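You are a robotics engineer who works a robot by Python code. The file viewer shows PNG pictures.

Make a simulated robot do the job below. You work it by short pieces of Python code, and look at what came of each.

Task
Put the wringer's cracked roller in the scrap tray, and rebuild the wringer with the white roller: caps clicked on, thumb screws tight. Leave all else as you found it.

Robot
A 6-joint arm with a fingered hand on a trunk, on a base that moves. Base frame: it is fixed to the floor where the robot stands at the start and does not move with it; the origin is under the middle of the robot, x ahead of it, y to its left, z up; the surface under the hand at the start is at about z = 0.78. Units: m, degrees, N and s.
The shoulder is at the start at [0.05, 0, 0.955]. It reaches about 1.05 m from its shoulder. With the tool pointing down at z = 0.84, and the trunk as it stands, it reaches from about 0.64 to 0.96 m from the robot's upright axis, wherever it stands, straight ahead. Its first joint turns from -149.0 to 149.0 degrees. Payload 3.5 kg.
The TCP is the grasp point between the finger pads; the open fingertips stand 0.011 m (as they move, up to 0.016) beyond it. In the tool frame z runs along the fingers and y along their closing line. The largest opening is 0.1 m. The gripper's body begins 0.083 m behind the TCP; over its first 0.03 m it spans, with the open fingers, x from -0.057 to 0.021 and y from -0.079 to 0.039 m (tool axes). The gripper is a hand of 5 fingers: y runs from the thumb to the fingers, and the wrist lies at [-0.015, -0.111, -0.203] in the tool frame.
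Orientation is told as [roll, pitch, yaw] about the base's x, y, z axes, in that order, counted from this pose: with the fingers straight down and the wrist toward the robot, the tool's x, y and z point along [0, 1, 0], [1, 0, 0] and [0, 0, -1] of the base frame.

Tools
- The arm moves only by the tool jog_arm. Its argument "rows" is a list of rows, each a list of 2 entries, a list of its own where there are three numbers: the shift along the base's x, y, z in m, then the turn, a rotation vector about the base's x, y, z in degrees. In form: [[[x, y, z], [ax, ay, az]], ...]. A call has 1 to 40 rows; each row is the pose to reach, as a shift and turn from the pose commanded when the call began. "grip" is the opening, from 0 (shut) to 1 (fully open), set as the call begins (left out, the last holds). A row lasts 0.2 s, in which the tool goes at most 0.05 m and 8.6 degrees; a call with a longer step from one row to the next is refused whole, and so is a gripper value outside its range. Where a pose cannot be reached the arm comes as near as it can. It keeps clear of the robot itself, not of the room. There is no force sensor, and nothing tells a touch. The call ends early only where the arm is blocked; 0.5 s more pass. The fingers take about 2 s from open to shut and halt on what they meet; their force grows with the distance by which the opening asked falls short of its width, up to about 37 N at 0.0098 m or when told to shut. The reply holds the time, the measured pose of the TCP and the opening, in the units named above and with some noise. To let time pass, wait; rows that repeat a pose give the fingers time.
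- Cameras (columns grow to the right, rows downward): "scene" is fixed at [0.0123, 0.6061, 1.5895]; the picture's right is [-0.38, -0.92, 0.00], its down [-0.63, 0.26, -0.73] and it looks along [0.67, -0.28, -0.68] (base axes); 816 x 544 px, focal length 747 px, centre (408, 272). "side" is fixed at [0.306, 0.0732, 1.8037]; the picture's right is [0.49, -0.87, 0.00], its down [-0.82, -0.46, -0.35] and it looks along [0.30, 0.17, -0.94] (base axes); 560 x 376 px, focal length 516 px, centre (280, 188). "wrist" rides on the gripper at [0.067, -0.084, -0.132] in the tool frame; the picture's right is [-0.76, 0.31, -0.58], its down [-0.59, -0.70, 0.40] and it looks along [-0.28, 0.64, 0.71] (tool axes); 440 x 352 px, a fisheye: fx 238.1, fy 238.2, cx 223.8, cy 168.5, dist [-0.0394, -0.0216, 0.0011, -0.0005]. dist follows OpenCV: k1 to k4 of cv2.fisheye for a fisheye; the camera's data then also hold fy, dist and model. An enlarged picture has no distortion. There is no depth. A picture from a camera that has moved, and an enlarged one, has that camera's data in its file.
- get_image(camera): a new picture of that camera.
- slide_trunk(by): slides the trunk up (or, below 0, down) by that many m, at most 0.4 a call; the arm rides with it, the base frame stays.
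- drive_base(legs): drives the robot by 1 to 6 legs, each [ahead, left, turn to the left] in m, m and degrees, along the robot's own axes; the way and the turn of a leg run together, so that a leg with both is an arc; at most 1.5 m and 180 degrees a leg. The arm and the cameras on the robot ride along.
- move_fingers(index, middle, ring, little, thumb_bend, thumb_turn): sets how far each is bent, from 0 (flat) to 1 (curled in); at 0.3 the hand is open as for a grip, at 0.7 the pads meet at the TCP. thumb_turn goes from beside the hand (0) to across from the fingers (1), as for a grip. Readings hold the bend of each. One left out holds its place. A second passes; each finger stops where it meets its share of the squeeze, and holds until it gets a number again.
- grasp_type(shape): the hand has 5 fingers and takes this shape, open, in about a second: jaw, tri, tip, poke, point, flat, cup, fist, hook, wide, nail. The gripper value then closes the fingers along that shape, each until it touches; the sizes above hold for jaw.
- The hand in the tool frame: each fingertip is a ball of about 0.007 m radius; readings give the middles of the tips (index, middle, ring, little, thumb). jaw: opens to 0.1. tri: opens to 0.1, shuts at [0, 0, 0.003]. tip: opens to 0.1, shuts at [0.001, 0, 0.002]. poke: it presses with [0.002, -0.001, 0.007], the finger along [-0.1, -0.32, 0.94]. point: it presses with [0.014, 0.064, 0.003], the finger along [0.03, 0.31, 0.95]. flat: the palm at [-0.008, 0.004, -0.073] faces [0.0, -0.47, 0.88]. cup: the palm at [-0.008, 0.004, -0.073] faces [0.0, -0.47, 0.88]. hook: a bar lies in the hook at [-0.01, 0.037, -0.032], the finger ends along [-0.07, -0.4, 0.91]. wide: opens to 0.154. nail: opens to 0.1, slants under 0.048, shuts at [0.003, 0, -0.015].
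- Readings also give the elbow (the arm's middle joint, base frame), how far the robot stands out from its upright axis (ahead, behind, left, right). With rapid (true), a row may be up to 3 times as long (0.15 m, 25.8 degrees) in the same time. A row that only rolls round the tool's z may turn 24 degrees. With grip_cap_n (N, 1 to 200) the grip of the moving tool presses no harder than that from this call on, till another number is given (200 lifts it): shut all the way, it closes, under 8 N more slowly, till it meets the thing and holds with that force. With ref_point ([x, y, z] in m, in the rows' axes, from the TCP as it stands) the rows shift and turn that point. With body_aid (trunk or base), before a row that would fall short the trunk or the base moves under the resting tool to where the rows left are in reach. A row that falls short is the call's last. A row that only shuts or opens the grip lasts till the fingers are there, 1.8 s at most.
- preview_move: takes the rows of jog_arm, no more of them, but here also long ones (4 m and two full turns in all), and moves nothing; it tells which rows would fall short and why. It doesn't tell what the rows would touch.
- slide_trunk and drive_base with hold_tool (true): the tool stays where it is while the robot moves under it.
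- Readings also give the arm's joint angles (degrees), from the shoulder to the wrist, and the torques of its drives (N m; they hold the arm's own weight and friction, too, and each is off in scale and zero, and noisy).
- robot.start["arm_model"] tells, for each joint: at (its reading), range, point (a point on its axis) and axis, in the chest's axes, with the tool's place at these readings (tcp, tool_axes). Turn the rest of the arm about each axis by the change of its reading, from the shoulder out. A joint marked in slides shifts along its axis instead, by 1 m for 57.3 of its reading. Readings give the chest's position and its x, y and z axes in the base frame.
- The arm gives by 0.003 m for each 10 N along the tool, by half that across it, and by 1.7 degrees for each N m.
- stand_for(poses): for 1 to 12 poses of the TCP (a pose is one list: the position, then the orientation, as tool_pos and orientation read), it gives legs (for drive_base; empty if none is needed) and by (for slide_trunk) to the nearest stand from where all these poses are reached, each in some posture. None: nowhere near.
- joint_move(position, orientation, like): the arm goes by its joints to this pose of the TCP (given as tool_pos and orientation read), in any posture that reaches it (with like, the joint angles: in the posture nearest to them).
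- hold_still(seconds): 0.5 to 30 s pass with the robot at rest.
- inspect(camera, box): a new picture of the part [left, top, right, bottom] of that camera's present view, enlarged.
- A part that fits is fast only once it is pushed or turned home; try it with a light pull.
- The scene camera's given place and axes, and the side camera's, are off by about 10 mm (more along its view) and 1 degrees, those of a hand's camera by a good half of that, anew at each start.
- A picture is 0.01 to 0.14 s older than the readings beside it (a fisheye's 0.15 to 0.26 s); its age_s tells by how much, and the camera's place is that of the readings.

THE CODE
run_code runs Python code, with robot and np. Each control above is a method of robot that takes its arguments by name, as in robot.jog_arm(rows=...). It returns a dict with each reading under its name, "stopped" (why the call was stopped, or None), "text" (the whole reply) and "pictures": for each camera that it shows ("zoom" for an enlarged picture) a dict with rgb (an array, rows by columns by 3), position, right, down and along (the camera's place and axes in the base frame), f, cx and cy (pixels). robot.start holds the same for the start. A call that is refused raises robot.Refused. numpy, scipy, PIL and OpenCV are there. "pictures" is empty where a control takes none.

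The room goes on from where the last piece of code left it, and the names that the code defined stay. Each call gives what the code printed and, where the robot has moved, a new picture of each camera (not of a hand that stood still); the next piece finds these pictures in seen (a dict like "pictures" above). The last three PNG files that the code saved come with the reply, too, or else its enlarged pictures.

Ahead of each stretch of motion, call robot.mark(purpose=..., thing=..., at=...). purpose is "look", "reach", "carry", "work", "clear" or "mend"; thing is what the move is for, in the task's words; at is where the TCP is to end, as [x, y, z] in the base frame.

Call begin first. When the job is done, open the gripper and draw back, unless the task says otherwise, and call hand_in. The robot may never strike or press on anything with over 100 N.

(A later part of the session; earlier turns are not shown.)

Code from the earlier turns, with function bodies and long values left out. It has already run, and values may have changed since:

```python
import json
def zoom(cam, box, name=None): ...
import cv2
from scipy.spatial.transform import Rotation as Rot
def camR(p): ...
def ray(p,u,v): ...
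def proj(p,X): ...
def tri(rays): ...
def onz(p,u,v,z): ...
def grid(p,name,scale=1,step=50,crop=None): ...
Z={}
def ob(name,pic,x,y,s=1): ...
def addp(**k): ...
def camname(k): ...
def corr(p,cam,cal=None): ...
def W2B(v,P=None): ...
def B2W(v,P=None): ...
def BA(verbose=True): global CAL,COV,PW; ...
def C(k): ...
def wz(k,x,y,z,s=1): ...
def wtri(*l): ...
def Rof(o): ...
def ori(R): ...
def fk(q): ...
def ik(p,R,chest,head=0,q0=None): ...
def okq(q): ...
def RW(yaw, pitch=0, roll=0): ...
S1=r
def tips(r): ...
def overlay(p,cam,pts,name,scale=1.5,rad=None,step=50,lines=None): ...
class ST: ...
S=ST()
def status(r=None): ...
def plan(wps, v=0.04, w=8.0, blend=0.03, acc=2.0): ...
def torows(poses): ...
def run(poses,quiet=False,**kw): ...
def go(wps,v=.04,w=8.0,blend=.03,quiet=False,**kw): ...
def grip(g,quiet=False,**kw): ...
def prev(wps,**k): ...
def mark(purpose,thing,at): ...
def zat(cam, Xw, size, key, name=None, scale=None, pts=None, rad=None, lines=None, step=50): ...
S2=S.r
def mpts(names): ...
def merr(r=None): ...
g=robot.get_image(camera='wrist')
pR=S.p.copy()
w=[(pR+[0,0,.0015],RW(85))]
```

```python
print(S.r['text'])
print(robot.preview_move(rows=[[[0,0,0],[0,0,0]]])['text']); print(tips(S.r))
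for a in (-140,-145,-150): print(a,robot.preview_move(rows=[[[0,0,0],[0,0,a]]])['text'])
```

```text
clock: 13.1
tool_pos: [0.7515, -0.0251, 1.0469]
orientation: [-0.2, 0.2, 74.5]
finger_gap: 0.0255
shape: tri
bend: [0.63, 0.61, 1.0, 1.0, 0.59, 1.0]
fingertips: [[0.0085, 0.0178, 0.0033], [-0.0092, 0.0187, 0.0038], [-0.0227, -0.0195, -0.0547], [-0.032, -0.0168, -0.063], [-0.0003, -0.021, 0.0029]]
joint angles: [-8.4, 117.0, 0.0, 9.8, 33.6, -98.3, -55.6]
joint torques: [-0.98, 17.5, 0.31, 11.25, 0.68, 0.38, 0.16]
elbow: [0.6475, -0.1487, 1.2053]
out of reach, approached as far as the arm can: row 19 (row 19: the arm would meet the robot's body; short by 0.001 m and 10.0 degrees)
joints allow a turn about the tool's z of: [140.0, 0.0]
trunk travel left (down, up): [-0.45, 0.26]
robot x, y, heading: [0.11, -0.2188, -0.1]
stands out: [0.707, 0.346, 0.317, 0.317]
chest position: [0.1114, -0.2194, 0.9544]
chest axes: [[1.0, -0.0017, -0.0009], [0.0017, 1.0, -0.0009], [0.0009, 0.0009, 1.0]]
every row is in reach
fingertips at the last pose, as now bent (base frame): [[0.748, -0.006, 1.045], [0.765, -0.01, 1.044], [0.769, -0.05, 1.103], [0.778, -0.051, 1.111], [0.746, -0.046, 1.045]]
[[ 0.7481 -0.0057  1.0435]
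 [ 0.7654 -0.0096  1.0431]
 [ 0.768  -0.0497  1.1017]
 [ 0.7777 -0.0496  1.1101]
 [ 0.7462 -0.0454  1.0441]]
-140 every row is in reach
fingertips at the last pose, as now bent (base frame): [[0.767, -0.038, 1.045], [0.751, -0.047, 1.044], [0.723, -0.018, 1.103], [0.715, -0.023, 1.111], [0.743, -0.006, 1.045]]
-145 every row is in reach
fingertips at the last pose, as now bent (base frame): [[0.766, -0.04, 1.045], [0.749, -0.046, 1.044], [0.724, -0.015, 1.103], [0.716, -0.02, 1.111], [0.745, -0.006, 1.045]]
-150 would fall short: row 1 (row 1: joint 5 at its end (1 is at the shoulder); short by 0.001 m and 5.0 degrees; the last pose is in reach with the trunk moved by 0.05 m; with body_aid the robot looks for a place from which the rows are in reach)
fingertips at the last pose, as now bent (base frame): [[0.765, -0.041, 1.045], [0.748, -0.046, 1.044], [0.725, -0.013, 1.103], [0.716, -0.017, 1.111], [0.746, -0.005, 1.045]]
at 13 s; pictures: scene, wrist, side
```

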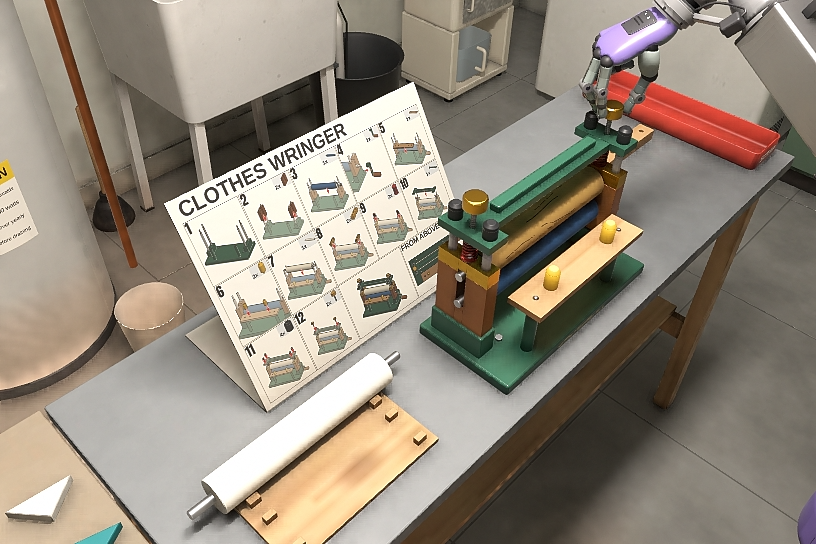

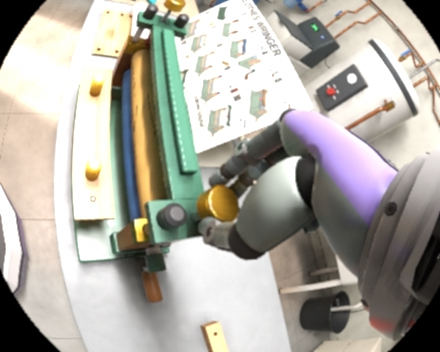

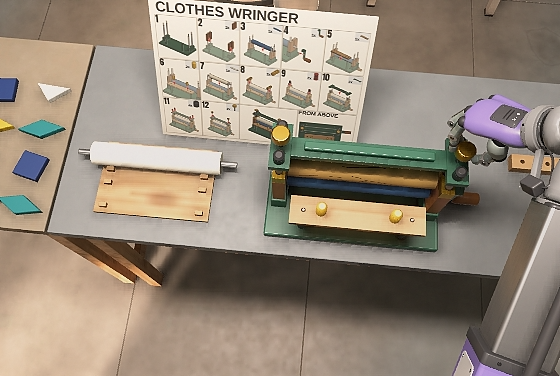

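```python
import re
def pv(rows):
    t=robot.preview_move(rows=rows)['text']; m=re.search(r'base frame\): (\[\[.*\]\])',t)
    return t.startswith('every row'), np.array(json.loads(m.group(1))), t
rng=np.random.default_rng(0)
def sync(n=16,amp=18,show=True):
    # the commanded pose, from previews (nothing moves)
    A=[];b=[]
    for i in range(n*3):
        d=rng.uniform(-.004,.004,3); rv=rng.uniform(-amp,amp,3)*[1,1,2]
        ok,T,_=pv([[list(d),list(rv)]])
        if not ok: continue
        Rm=Rot.from_rotvec(rv,degrees=True).as_matrix()
        for k in range(5):
            M=np.zeros((3,18)); M[:,:3]=np.eye(3); M[:,3+3*k:6+3*k]=Rm; A.append(M); b.append(T[k]-d)
        if len(A)>=5*n: break
    A=np.vstack(A);b=np.concatenate(b); x=np.linalg.lstsq(A,b,rcond=None)[0]
    if show: print('sync',B2W(x[:3]),'was',B2W(S.p),'rms',np.std(A@x-b))
    return x[:3]
S.R=Rof([-.1,.1,74.5]); S.p=sync(); 
mark('work','right thumb screw',S.p)
grip(.46)
r=robot.slide_trunk(by=.2,hold_tool=True); S.r=r; status(); print(r['text'])
p=sync()
```

```text
sync [ 0.0004 -0.1506  1.0481] was [ 0.0017 -0.1493  1.0477] rms 0.00027717953382902716
t=14.8 stop=None W=[ 0.0003 -0.1497  1.0471] ori=[-0.1  0.2 51.2] err(mm,W)=[-0.1  0.9 -1. ] rot err=[-0.1  0.  -0. ] gap=0.0456 tq=[-0.89, 17.95, 0.56, 11.23, 0.68, 0.41, 0.07] q=[-8.5, 117.0, 0.0, 9.8, 33.6, -98.4, -55.5] chestz=0.9544
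t=18.4 stop=None W=[-0.0001 -0.1492  1.0462] ori=[-0.1  0.2 51.2] err(mm,W)=[-0.5  1.4 -1.9] rot err=[-0.1  0.  -0. ] gap=0.0455 tq=[-0.51, 18.78, -0.29, 4.6, 0.72, 0.25, 0.1] q=[-8.5, 99.4, 0.0, 6.2, 33.5, -83.7, -65.2] chestz=1.154
clock: 18.4
tool_pos: [0.7505, -0.0243, 1.0462]
orientation: [-0.1, 0.2, 74.5]
finger_gap: 0.0455
shape: tri
bend: [0.52, 0.52, 0.93, 0.96, 0.51, 1.0]
fingertips: [[0.0076, 0.0295, 0.0039], [-0.0089, 0.0303, 0.0036], [-0.0235, -0.0176, -0.0415], [-0.0333, -0.0156, -0.0497], [0.0003, -0.0315, 0.0032]]
joint angles: [-8.5, 99.4, 0.0, 6.2, 33.5, -83.7, -65.2]
joint torques: [-0.51, 18.78, -0.29, 4.6, 0.72, 0.25, 0.1]
elbow: [0.6384, -0.1478, 1.2354]
trunk travel left (down, up): [-0.65, 0.06]
robot x, y, heading: [0.11, -0.2188, -0.1]
stands out: [0.707, 0.346, 0.317, 0.317]
chest position: [0.1122, -0.2199, 1.154]
chest axes: [[1.0, -0.0017, -0.0008], [0.0017, 1.0, -0.0009], [0.0008, 0.0009, 1.0]]
sync [ 0.     -0.1501  1.047 ] was [ 0.0004 -0.1506  1.0481] rms 0.00028468288981963136
at 18 s; pictures: scene, wrist, side
```

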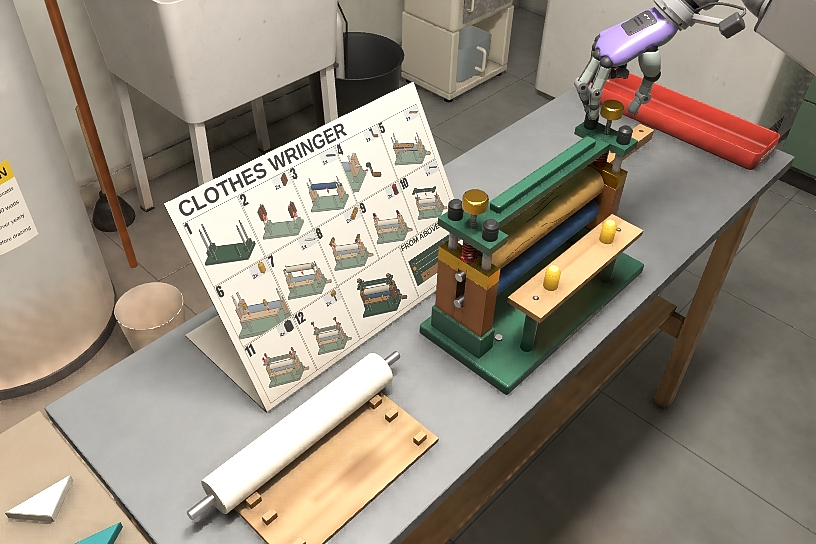

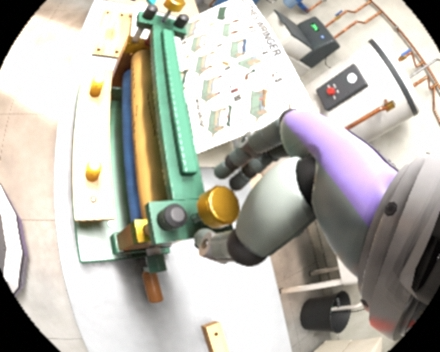

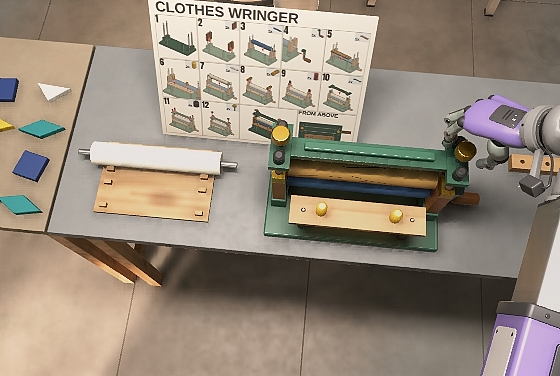

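```python
S.p=p
def run(poses,quiet=False,check=True,**kw):
    for i in range(0,len(poses),40):
        ch=poses[i:i+40]; rows=torows(ch)
        if check:
            ok,_,t=pv(rows)
            if not ok: raise RuntimeError('preview: '+t)
        r=robot.jog_arm(rows=rows,**kw); S.r=r; S.p,S.R=ch[-1][0].copy(),ch[-1][1].copy()
        S.log.append((S.p.copy(),S.R.copy(),{k:v for k,v in r.items() if k!='pictures'}))
        if r['stopped'] or 'out of reach' in r['text']: print('STOPPED',r['text']); status(); raise RuntimeError('stopped')
    if not quiet: status()
    return r
def yawnow(): return ori(S.R)[2]-PW['psi']
def arc(p1,y1,w=8.0,p0=None,y0=None):
    p0=S.p if p0 is None else p0; y0=yawnow() if y0 is None else y0
    D=abs(y1-y0); N=int(np.ceil(D/w))+1
    wt=np.ones(N); wt[0]=wt[-1]=.5; s=np.cumsum(wt)/wt.sum()
    return [(p0+(p1-p0)*t,RW(y0+(y1-y0)*t)) for t in s]
for y in (60,65,70,75,80,85,90,-105,-110,-115,-120):
    ok,_,t=pv(torows(arc(S.p,y))); print(y,ok,t[:120] if not ok else '')
```

```text
60 True 
65 False would fall short: row 2, 3 (row 2: the arm would meet the robot's body; short by 0.0 m and 4.0 degrees; no clear posture
70 False would fall short: row 2, 3, 4 (row 2: the arm would meet the robot's body; short by 0.0 m and 4.0 degrees; no clear post
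75 False would fall short: row 2, 3, 4 (row 2: the arm would meet the robot's body; short by 0.0 m and 6.0 degrees; no clear post
80 False would fall short: row 2, 3, 4, 5 (row 2: the arm would meet the robot's body; short by 0.0 m and 5.0 degrees; no clear p
85 False would fall short: row 2, 3, 4, 5, 6 (row 2: the arm would meet the robot's body; short by 0.0 m and 4.0 degrees; no clea
90 False would fall short: row 2, 3, 4, 5, 6 (row 2: the arm would meet the robot's body; short by 0.0 m and 6.0 degrees; no clea
-105 True 
-110 True 
-115 True 
-120 True
at 18 s; pictures: scene, wrist, side
```

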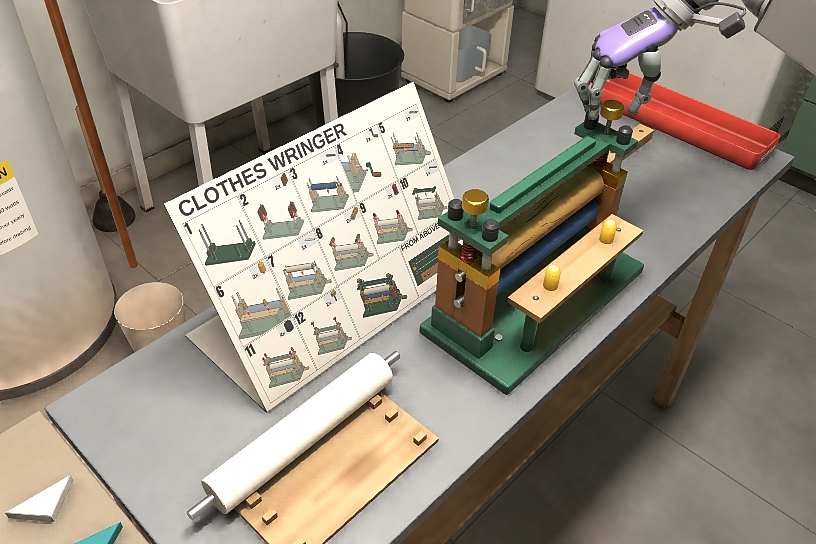

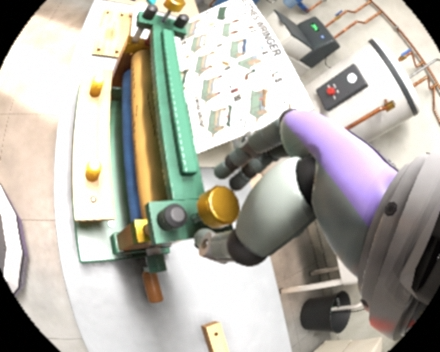

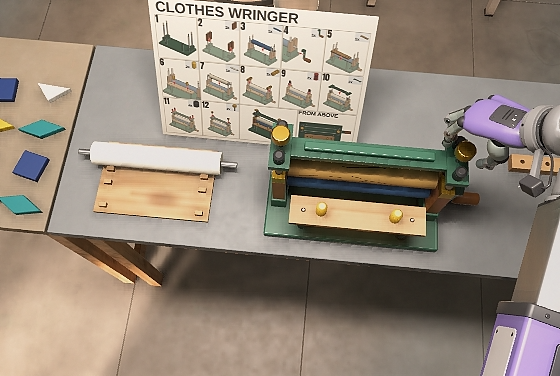

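```python
def knobz(side):
    sg=1 if side=='L' else -1
    return sg
cR=W2B([0.0002,-.1503,1.047])
run(arc(cR,-118,w=8.4))
grip(.2)
run(arc(cR+[0,0,.004],58,w=8.4))
kp=lambda b,zs:[W2B([0,b,PW['zk']+z]) for z in zs]
zat('scene',[0,-.15,1.03],136,'sc6R','b.png',pts=kp(-.1502,[0,.004,.008]))
zat('wrist',[0,-.15,1.04],100,'w6R','a.png',pts=mpts(['knobR','capRF','capRN']))
```

```text
t=23.2 stop=None W=[-0.0003 -0.1516  1.0463] ori=[   0.4    0.2 -117.6] err(mm,W)=[-0.5 -1.3 -0.7] rot err=[ 0.2 -0.4  0.4] gap=0.0455 tq=[-1.52, 18.77, 0.19, 3.22, -0.72, -0.33, 0.2] q=[-27.8, 98.4, 0.0, 10.6, -34.4, -115.2, 111.9] chestz=1.1539
t=24.6 stop=None W=[-0.0003 -0.1514  1.0463] ori=[   0.5   -0.1 -117.6] err(mm,W)=[-0.5 -1.1 -0.7] rot err=[-0.1 -0.5  0.4] gap=0.0231 tq=[-0.47, 19.64, -0.31, 3.93, -0.7, -0.15, 0.12] q=[-27.9, 98.3, 0.0, 10.6, -34.5, -115.2, 111.9] chestz=1.1539
t=29.4 stop=None W=[ 0.0017 -0.1498  1.0497] ori=[ 0.   0.1 56.8] err(mm,W)=[ 1.5  0.5 -1.3] rot err=[-0.1  0.  -1.2] gap=0.0234 tq=[-1.56, 21.78, 0.17, 3.82, 1.53, 0.19, 0.19] q=[-8.2, 99.6, 0.0, 6.9, 35.0, -87.1, -70.0] chestz=1.1529
at 29 s; pictures: scene, wrist, side, b.png, a.png
```

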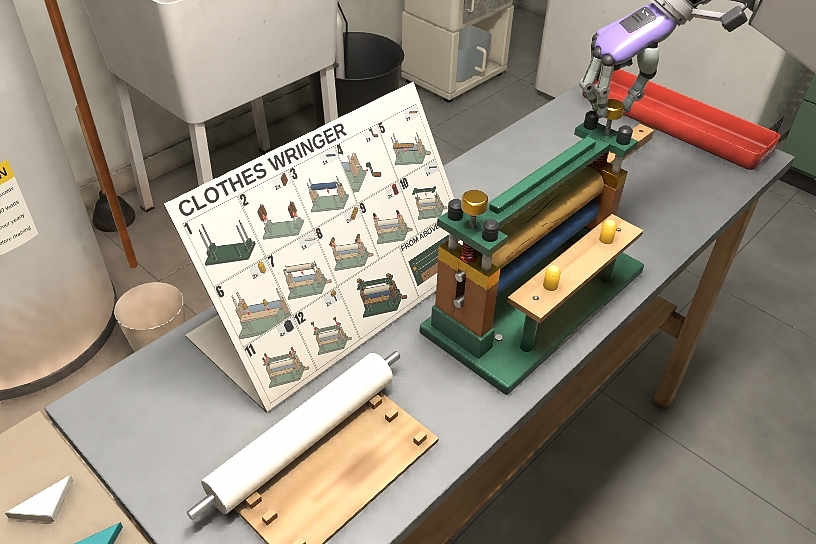

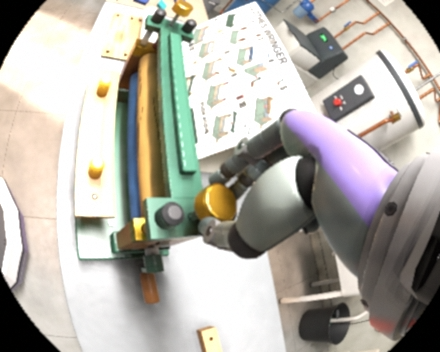

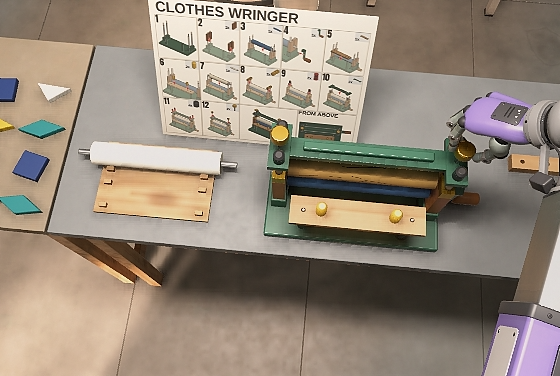

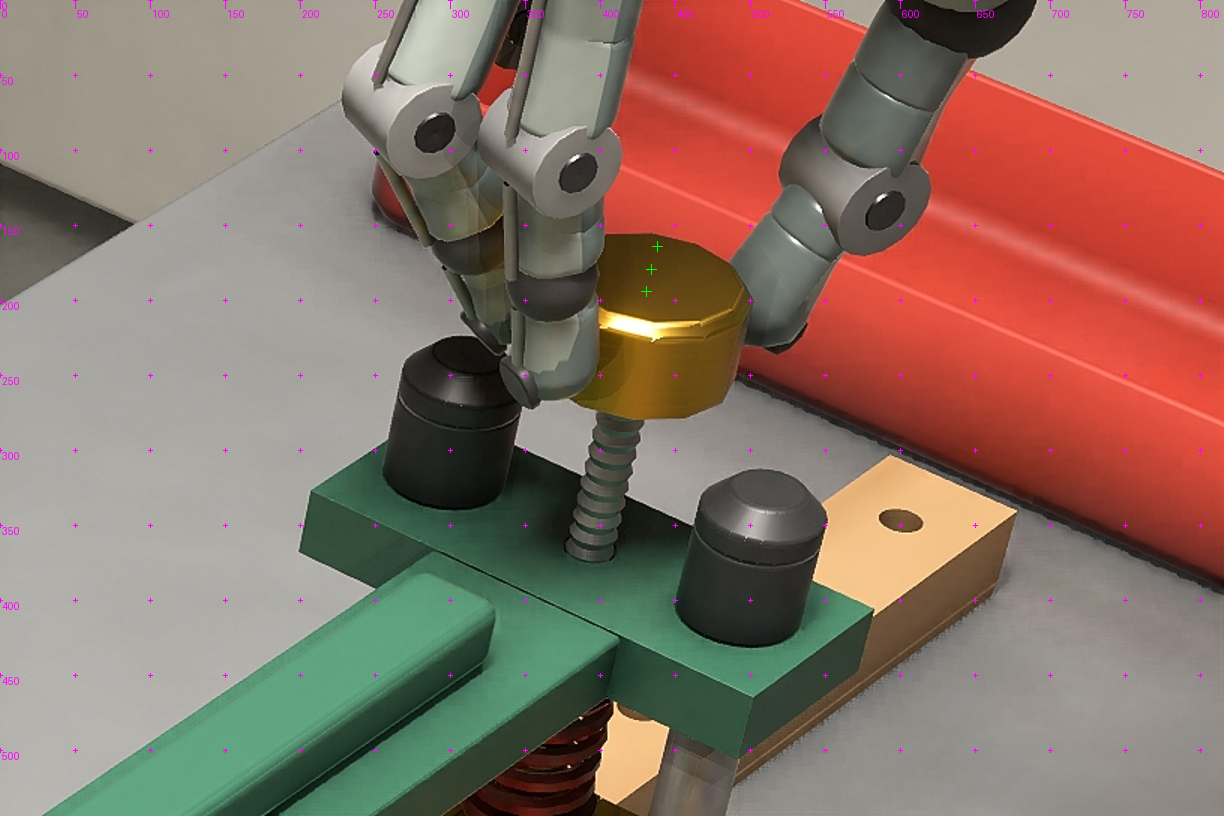

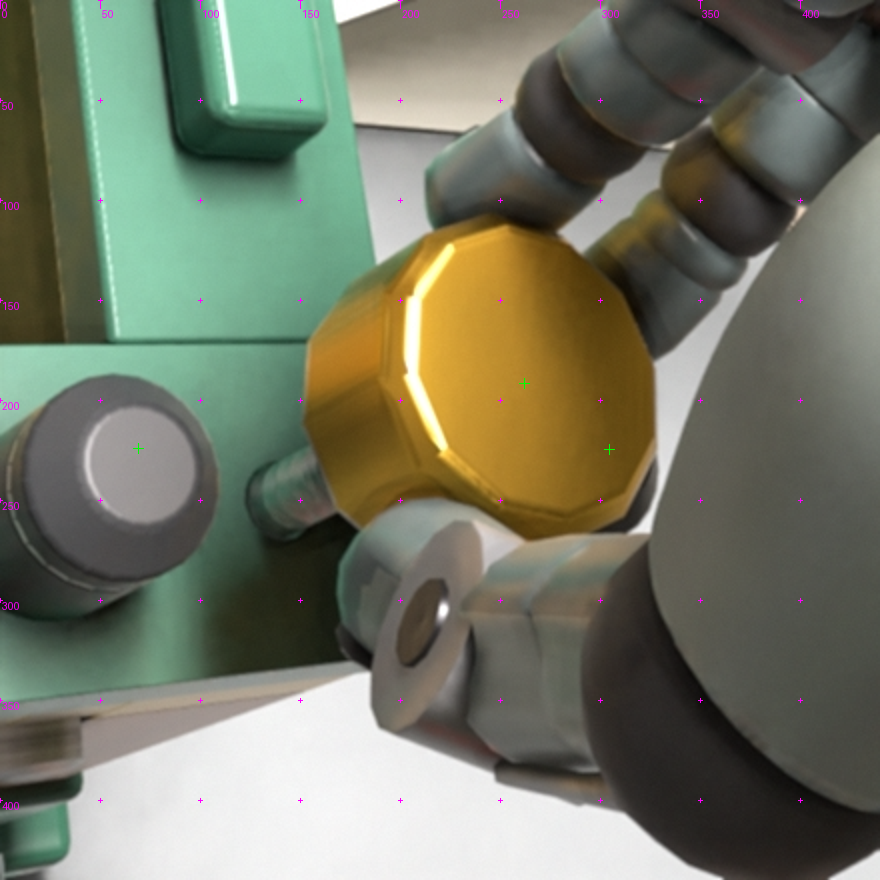

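```python
grip(.46)
run(arc(cR+[0,0,.0005],-115,w=8.4))
grip(.2)
zat('wrist',[0,-.15,1.04],100,'w7a','c.png',pts=mpts(['knobR','capRF','capRN']))
run(arc(cR+[0,0,.004],54,w=8.4))
zat('scene',[0,-.15,1.03],136,'sc7R','b.png',pts=kp(-.1502,[0,.004,.008]))
zat('wrist',[0,-.15,1.04],100,'w7b','a.png',pts=mpts(['knobR','capRF','capRN']))
```

```text
t=31.0 stop=None W=[ 0.0005 -0.1507  1.0509] ori=[ 0.1  0.1 56.7] err(mm,W)=[ 0.3 -0.4 -0.1] rot err=[-0.1  0.1 -1.3] gap=0.0454 tq=[-0.18, 17.88, 0.11, 3.87, 0.75, 0.39, 0.09] q=[-8.1, 99.7, 0.0, 6.9, 35.0, -87.2, -69.8] chestz=1.154
t=35.8 stop=None W=[-0.     -0.1512  1.0471] ori=[   0.3   -0.2 -116.1] err(mm,W)=[-0.2 -0.9 -0.4] rot err=[-0.2 -0.3 -1.1] gap=0.0456 tq=[-0.26, 19.5, -0.23, 3.98, -0.91, -0.23, 0.1] q=[-28.0, 98.5, 0.0, 10.4, -35.1, -114.6, 110.3] chestz=1.154
t=37.1 stop=None W=[ 0.0001 -0.1509  1.0469] ori=[   0.3   -0.2 -115.8] err(mm,W)=[-0.1 -0.6 -0.6] rot err=[-0.2 -0.3 -0.8] gap=0.0227 tq=[0.88, 19.86, 0.49, 3.0, -1.18, -0.25, 0.18] q=[-28.0, 98.5, 0.0, 10.4, -35.1, -114.5, 110.2] chestz=1.1538
t=41.9 stop=None W=[ 0.0009 -0.1509  1.0492] ori=[-0.1 -0.1 53.1] err(mm,W)=[ 0.7 -0.6 -1.8] rot err=[ 0.1 -0.1 -0.9] gap=0.0241 tq=[0.29, 21.23, 0.11, 3.97, 1.22, 0.38, 0.12] q=[-8.2, 99.7, 0.0, 6.4, 34.3, -84.9, -66.8] chestz=1.1538
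at 42 s; pictures: scene, wrist, side, c.png, b.png, a.png
```

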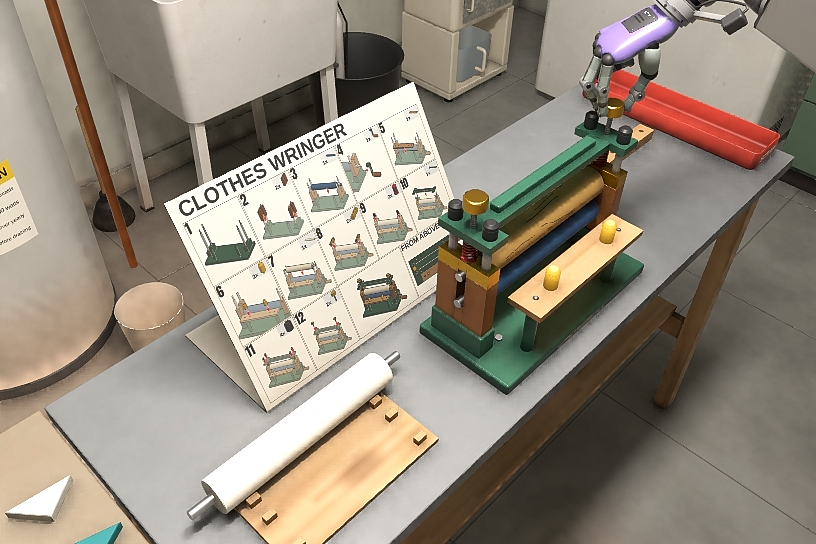

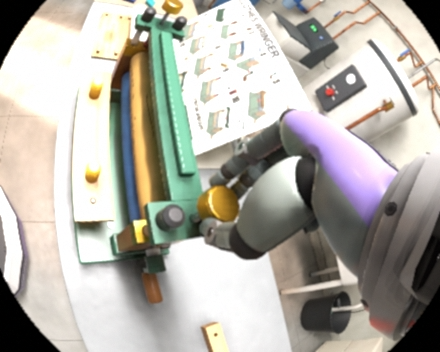

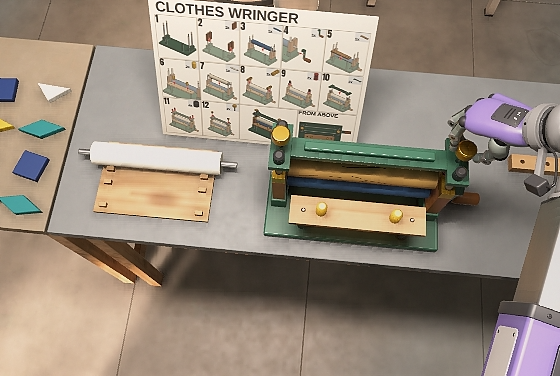

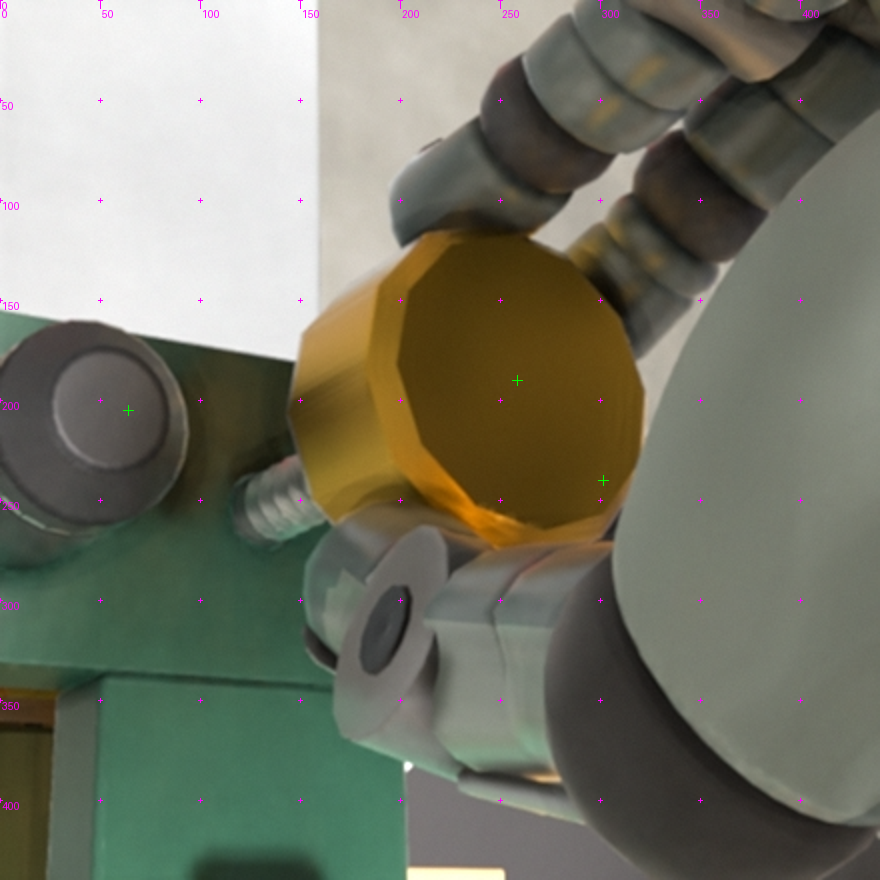

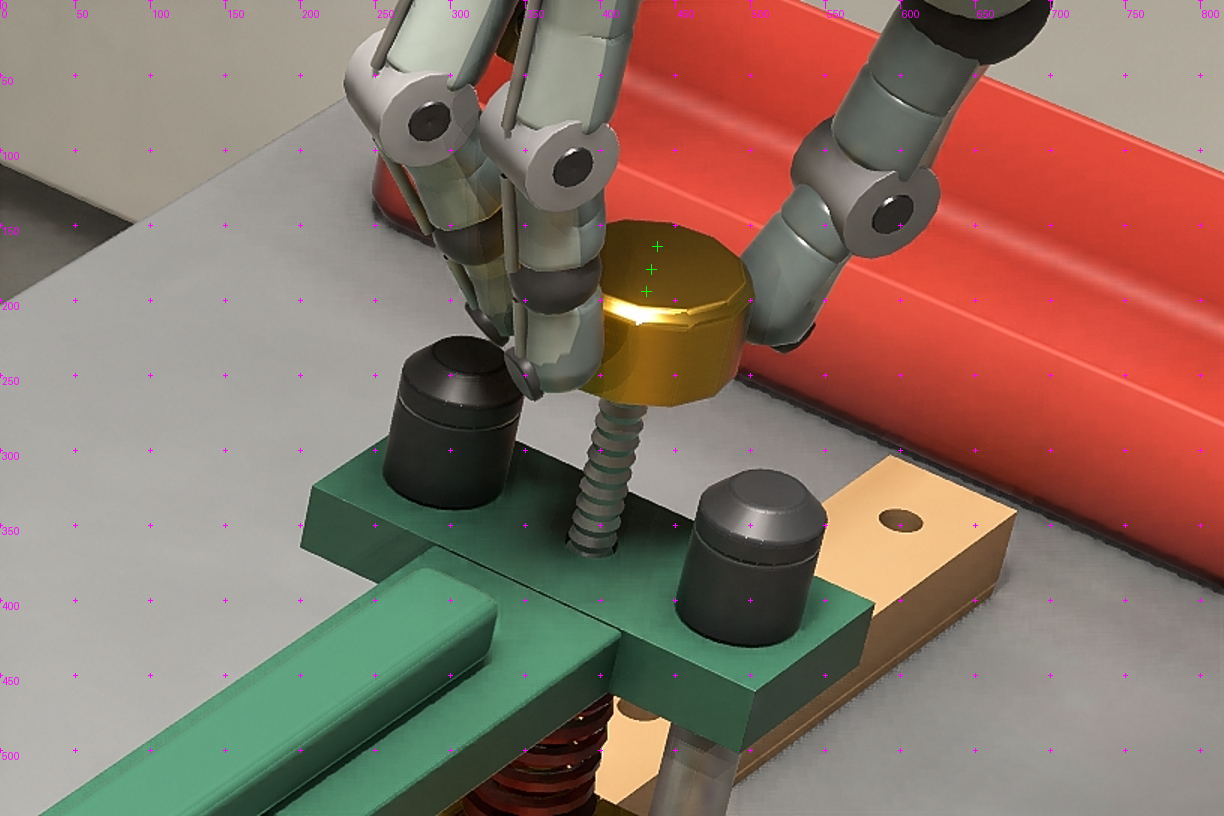

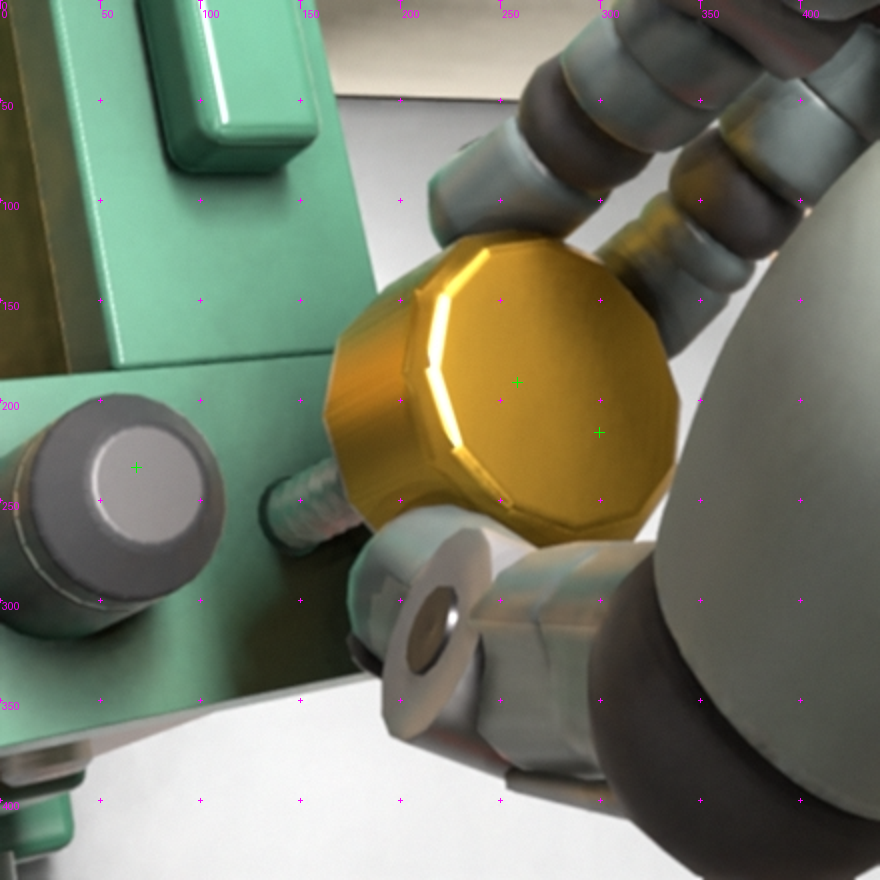

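```python
def resync(show=False):
    p=sync(show=False); R=Rof(S.r['orientation'])
    if show: print('resync',np.round((B2W(p)-B2W(S.p))*1000,1),np.round(Rot.from_matrix(R@S.R.T).as_rotvec(degrees=True),1))
    S.p=p; S.R=R
grip(.46); resync(True)
run(arc(cR+[0,0,.002],-114,w=8.4))
grip(.2)
run(arc(cR+[0,0,.0055],54,w=8.4))
zat('scene',[0,-.15,1.03],136,'sc8R','b.png',pts=kp(-.1502,[0,.004,.008]))
```

```text
t=43.6 stop=None W=[-0.0001 -0.1498  1.0524] ori=[ 0.1 -0.1 52.8] err(mm,W)=[-0.3  0.5  1.4] rot err=[ 0.1  0.1 -1.2] gap=0.0455 tq=[-0.18, 17.33, -0.17, 4.3, 0.66, 0.35, 0.09] q=[-8.2, 99.8, 0.0, 6.5, 34.2, -85.0, -66.5] chestz=1.1532
resync [ 0.2 -0.4  0.4] [ 0.1  0.1 -1.2]
t=48.3 stop=None W=[-0.0002 -0.1482  1.0488] ori=[   0.    -0.1 -114. ] err(mm,W)=[-0.4  2.1 -0.2] rot err=[-0.1  0.  -0. ] gap=0.0456 tq=[0.34, 17.95, -0.04, 3.4, -0.9, -0.21, 0.14] q=[-28.1, 98.6, 0.0, 10.3, -35.3, -113.9, 108.4] chestz=1.1532
t=49.8 stop=None W=[-0.0004 -0.1485  1.0488] ori=[  -0.1   -0.2 -113.9] err(mm,W)=[-0.6  1.8 -0.2] rot err=[-0.2  0.1  0.1] gap=0.021 tq=[-0.72, 18.97, 0.23, 4.42, -0.52, 0.08, 0.0] q=[-28.1, 98.6, 0.0, 10.3, -35.4, -113.9, 108.3] chestz=1.1532
t=54.5 stop=None W=[-0.0004 -0.1512  1.0509] ori=[-0.2  0.  54.3] err(mm,W)=[-0.6 -0.9 -1.6] rot err=[-0.  -0.2  0.3] gap=0.0236 tq=[-1.36, 20.25, 0.54, 1.01, 1.26, -0.37, 0.24] q=[-8.2, 99.8, 0.0, 6.6, 34.4, -85.7, -67.8] chestz=1.1536
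at 54 s; pictures: scene, wrist, side, b.png
```

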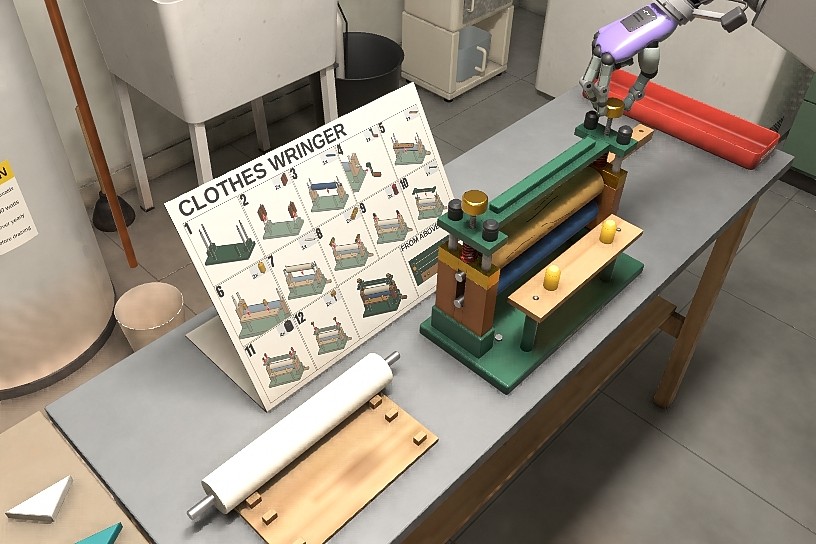

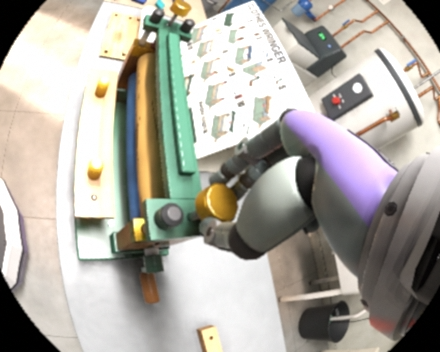

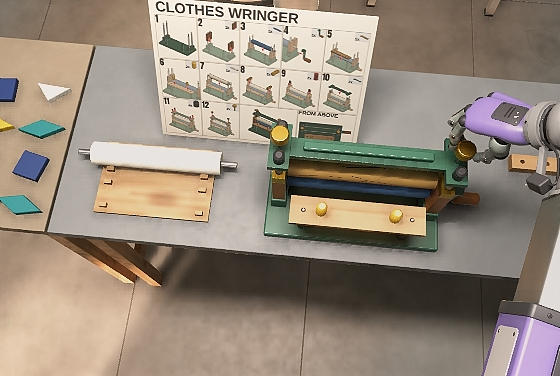

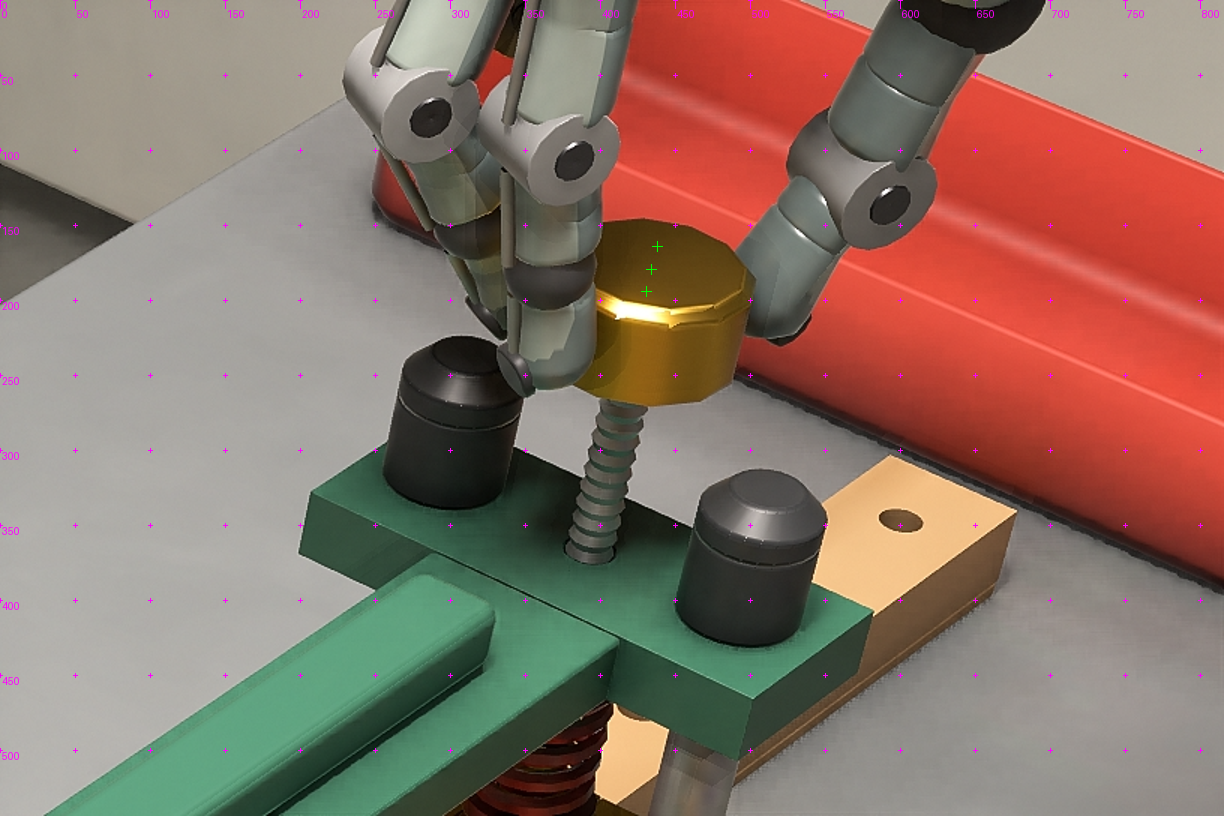

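```python
grip(.46); resync(True)
run(arc(cR+[0,0,.0035],-114,w=8.4))
grip(.2)
run(arc(cR+[0,0,.0075],54,w=8.4))
zat('scene',[0,-.15,1.03],136,'sc9R','b.png',pts=kp(-.1502,[0,.004,.008]))
```

```text
t=56.2 stop=None W=[-0.0007 -0.1507  1.0522] ori=[ 0.   0.1 54.1] err(mm,W)=[-0.9 -0.4 -0.3] rot err=[-0.1  0.   0.1] gap=0.0471 tq=[-0.02, 17.98, 0.34, 3.85, 0.77, 0.39, 0.06] q=[-8.3, 100.0, 0.0, 6.6, 34.3, -85.8, -67.4] chestz=1.1534
resync [-0.2  0.3 -0.2] [-0.1  0.   0.1]
t=61.0 stop=None W=[ 0.0006 -0.1505  1.0521] ori=[   0.    -0.4 -114.1] err(mm,W)=[ 0.4 -0.2  1.6] rot err=[-0.4  0.  -0.1] gap=0.0471 tq=[0.03, 19.22, 0.52, 3.58, -0.72, -0.22, 0.08] q=[-28.1, 98.8, 0.0, 10.4, -35.5, -114.2, 108.4] chestz=1.1534
t=62.3 stop=None W=[ 0.0003 -0.1506  1.0518] ori=[   0.    -0.3 -114. ] err(mm,W)=[ 0.1 -0.3  1.3] rot err=[-0.3  0.  -0. ] gap=0.0231 tq=[0.26, 19.46, 0.26, 2.11, -0.7, -0.74, 0.03] q=[-28.1, 98.8, 0.0, 10.3, -35.6, -114.1, 108.2] chestz=1.1546
t=67.2 stop=None W=[ 0.0006 -0.1502  1.0523] ori=[-0.1  0.  54. ] err(mm,W)=[ 0.4  0.1 -2.2] rot err=[-0.  -0.1 -0. ] gap=0.0231 tq=[0.29, 19.11, 0.58, 4.84, 0.63, 0.36, 0.16] q=[-8.2, 100.0, 0.0, 6.6, 34.4, -85.7, -67.4] chestz=1.1546
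at 67 s; pictures: scene, wrist, side, b.png
```

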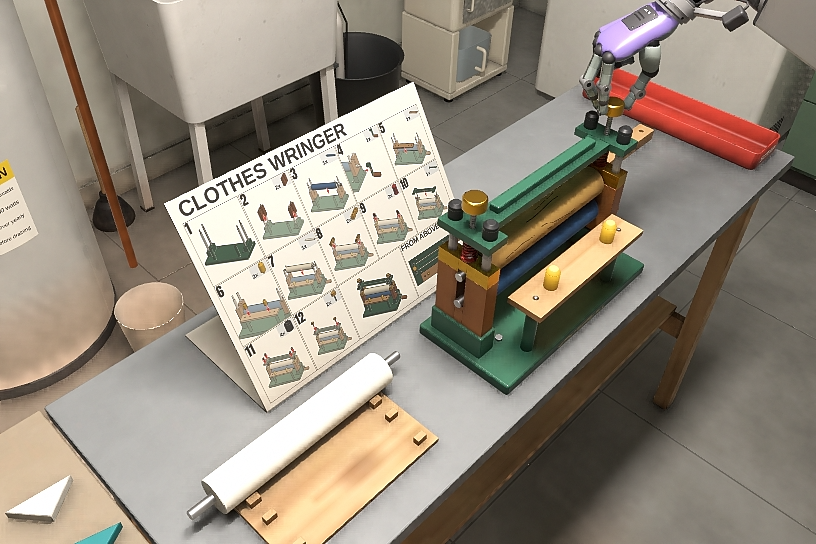

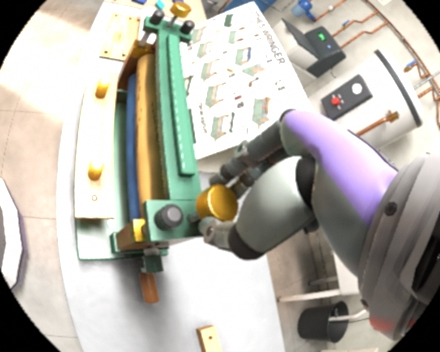

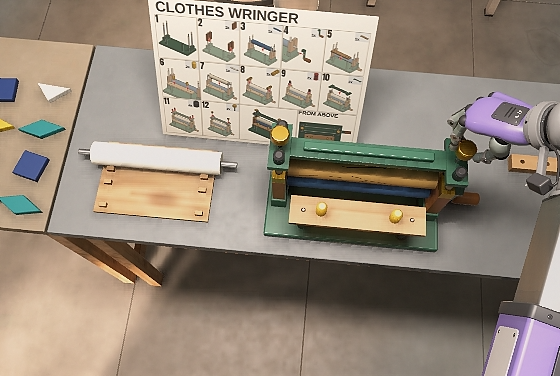

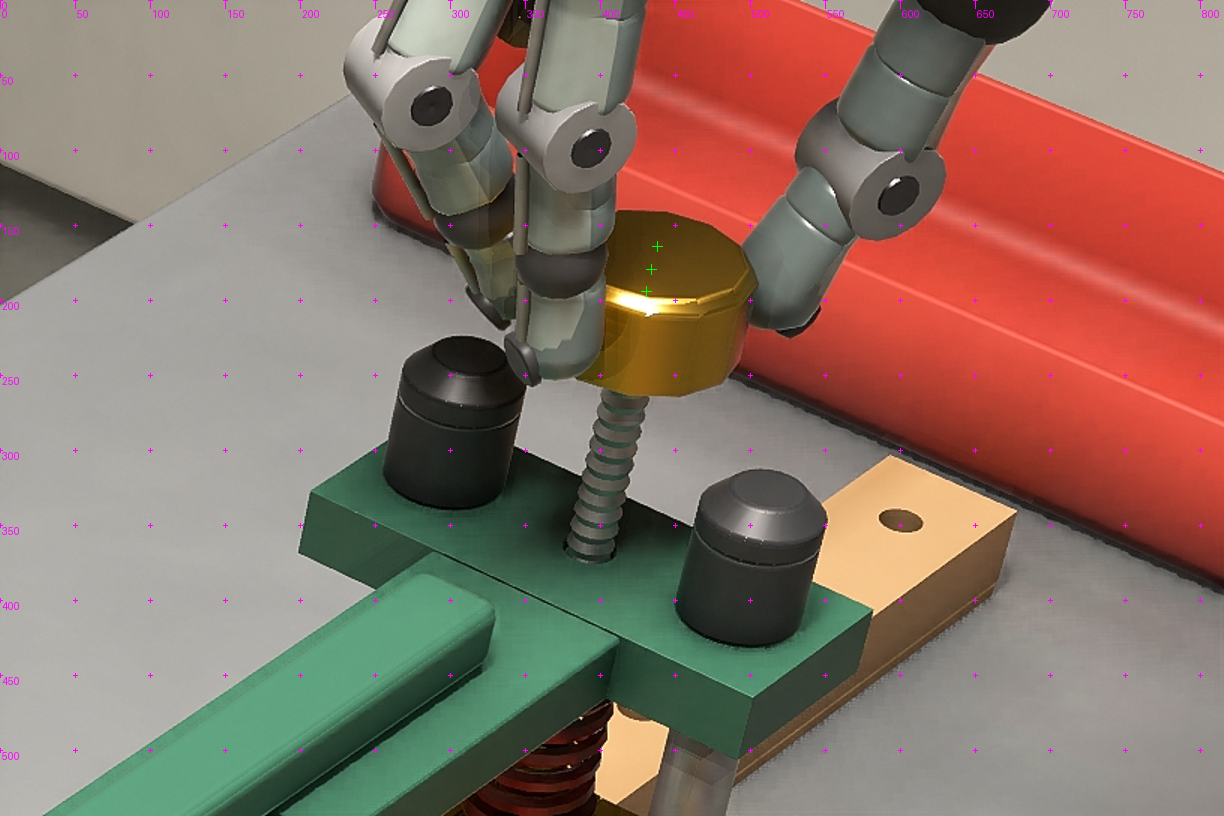

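```python
go([(S.p+[0,0,.004],S.R,.004)])
zat('scene',[0,-.15,1.03],136,'sc10R','b.png',pts=kp(-.1502,[0,.004,.008,.012]))
```

```text
t=68.1 stop=None W=[-0.0003 -0.15    1.054 ] ori=[-0.1  0.1 53.9] err(mm,W)=[-0.5  0.3 -4.5] rot err=[-0.1 -0.1 -0.1] gap=0.0238 tq=[-0.28, 24.68, 0.61, 5.6, 1.84, 0.73, 0.14] q=[-8.3, 100.2, 0.0, 6.5, 34.3, -85.8, -67.2] chestz=1.1527
at 68 s; pictures: scene, wrist, side, b.png
```

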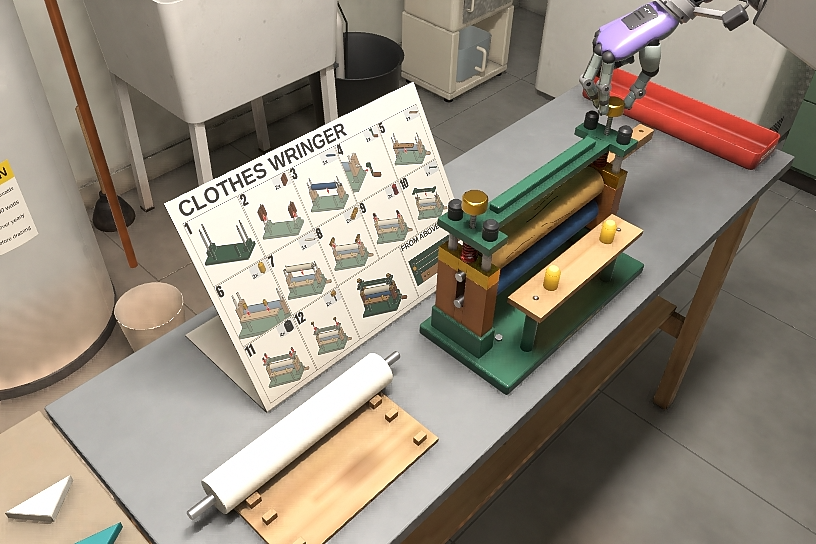

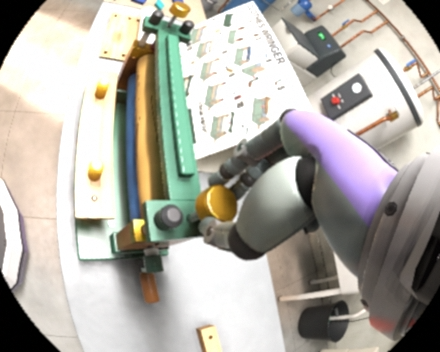

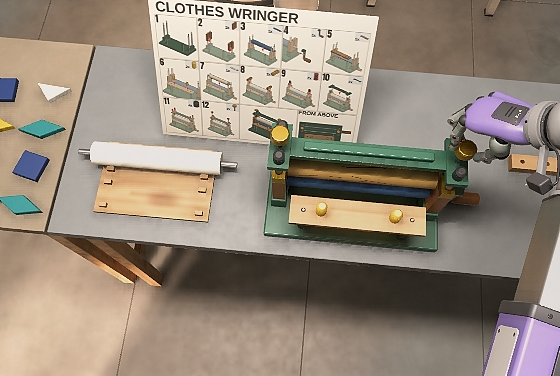

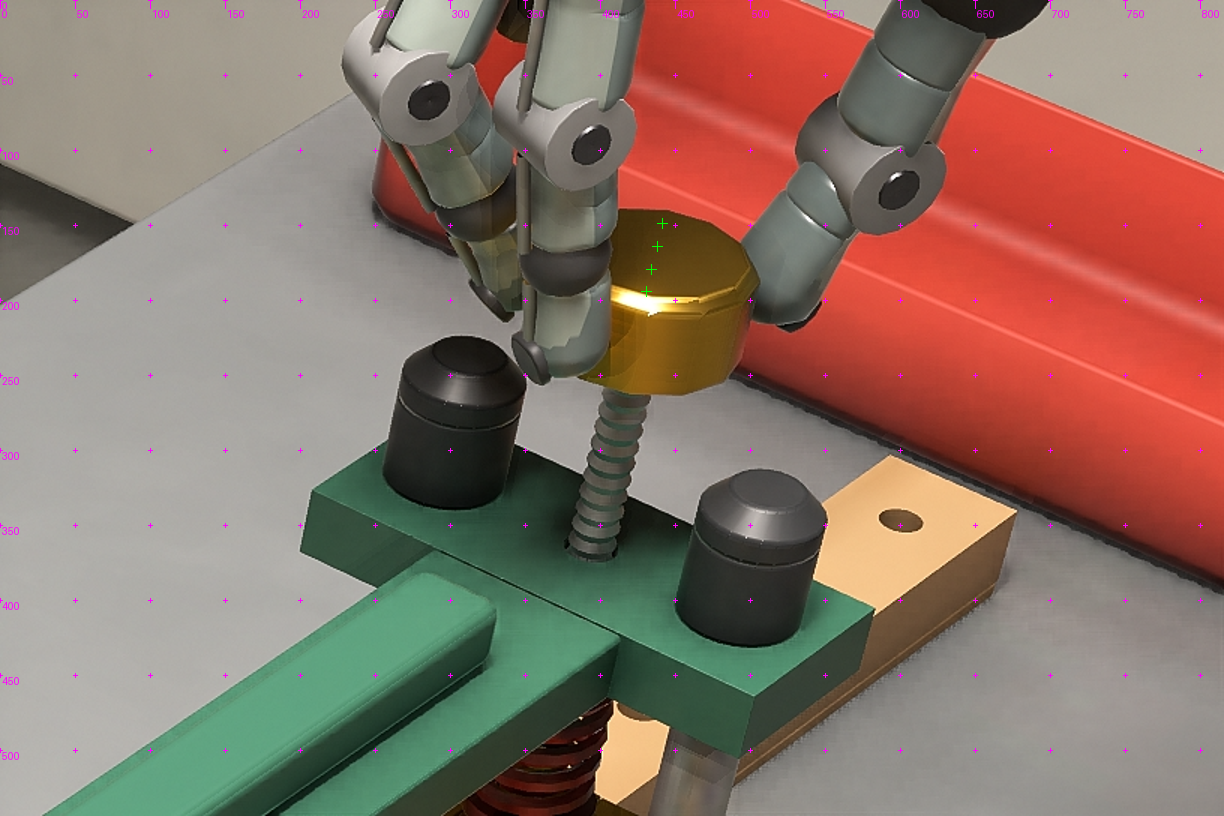

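```python
def goldmask(rgb):
    h=cv2.cvtColor(rgb,cv2.COLOR_RGB2HSV).astype(int); return (h[...,0]>=14)&(h[...,0]<=30)&(h[...,1]>170)&(h[...,2]>45)
def knobrise(key,b):
    # height of the screw head over its tight place, from the head's lower and upper outline
    p=C(key); m=goldmask(Z[key]['rgb']); out=[]
    u0,v0=proj(p,W2B([0,b,PW['zk']]))[0]; u1,v1=proj(p,W2B([0,b,PW['zk']+.01]))[0]
    sub=m[int(v0-110):int(v0+110),int(u0+2):int(u0+14)]; rows=np.where(sub.mean(1)>.5)[0]+int(v0-110)
    return (rows.min()-v0)/(v1-v0)*10,(rows.max()-v0)/(v1-v0)*10
for k in ('scR','sc5R','sc6R','sc7R','sc8R','sc9R','sc10R'): print(k,np.round(knobrise(k,-.1502),1))
def roll(y1,w):
    y0=yawnow(); D=y1-y0; N=int(np.ceil(abs(D)/w))+1; wt=np.ones(N); wt[0]=wt[-1]=.5; s=np.cumsum(wt)/wt.sum()
    return [(S.p,S.R@Rot.from_euler('z',-D*t,degrees=True).as_matrix()) for t in s]
def unscrew(c,rise,y0,y1,b,key):
    grip(.46,quiet=True); resync()
    run(arc(c+[0,0,rise-.0005],y0,w=8.5),quiet=True)
    grip(.2,quiet=True)
    run(arc(c+[0,0,rise+.004],y1,w=8.5))
    zat('scene',[0,b,1.035],136,key,'b.png',pts=kp(b,[0,.004,.008,.012]))
    print('rise',np.round(knobrise(key,b),1))
cR=W2B([0.0002,-.1503,1.0455])
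unscrew(cR,.0068,-114,54,-.1502,'sc11R')
```

```text
Traceback (most recent call last):
  File "code34", line 10, in <module>
    for k in ('scR','sc5R','sc6R','sc7R','sc8R','sc9R','sc10R'): print(k,np.round(knobrise(k,-.1502),1))
                                                                                  ~~~~~~~~^^^^^^^^^^
  File "code34", line 9, in knobrise
    return (rows.min()-v0)/(v1-v0)*10,(rows.max()-v0)/(v1-v0)*10
            ~~~~~~~~^^
ValueError: zero-size array to reduction operation minimum which has no identity
at 68 s; pictures: none, as the robot has not moved
```

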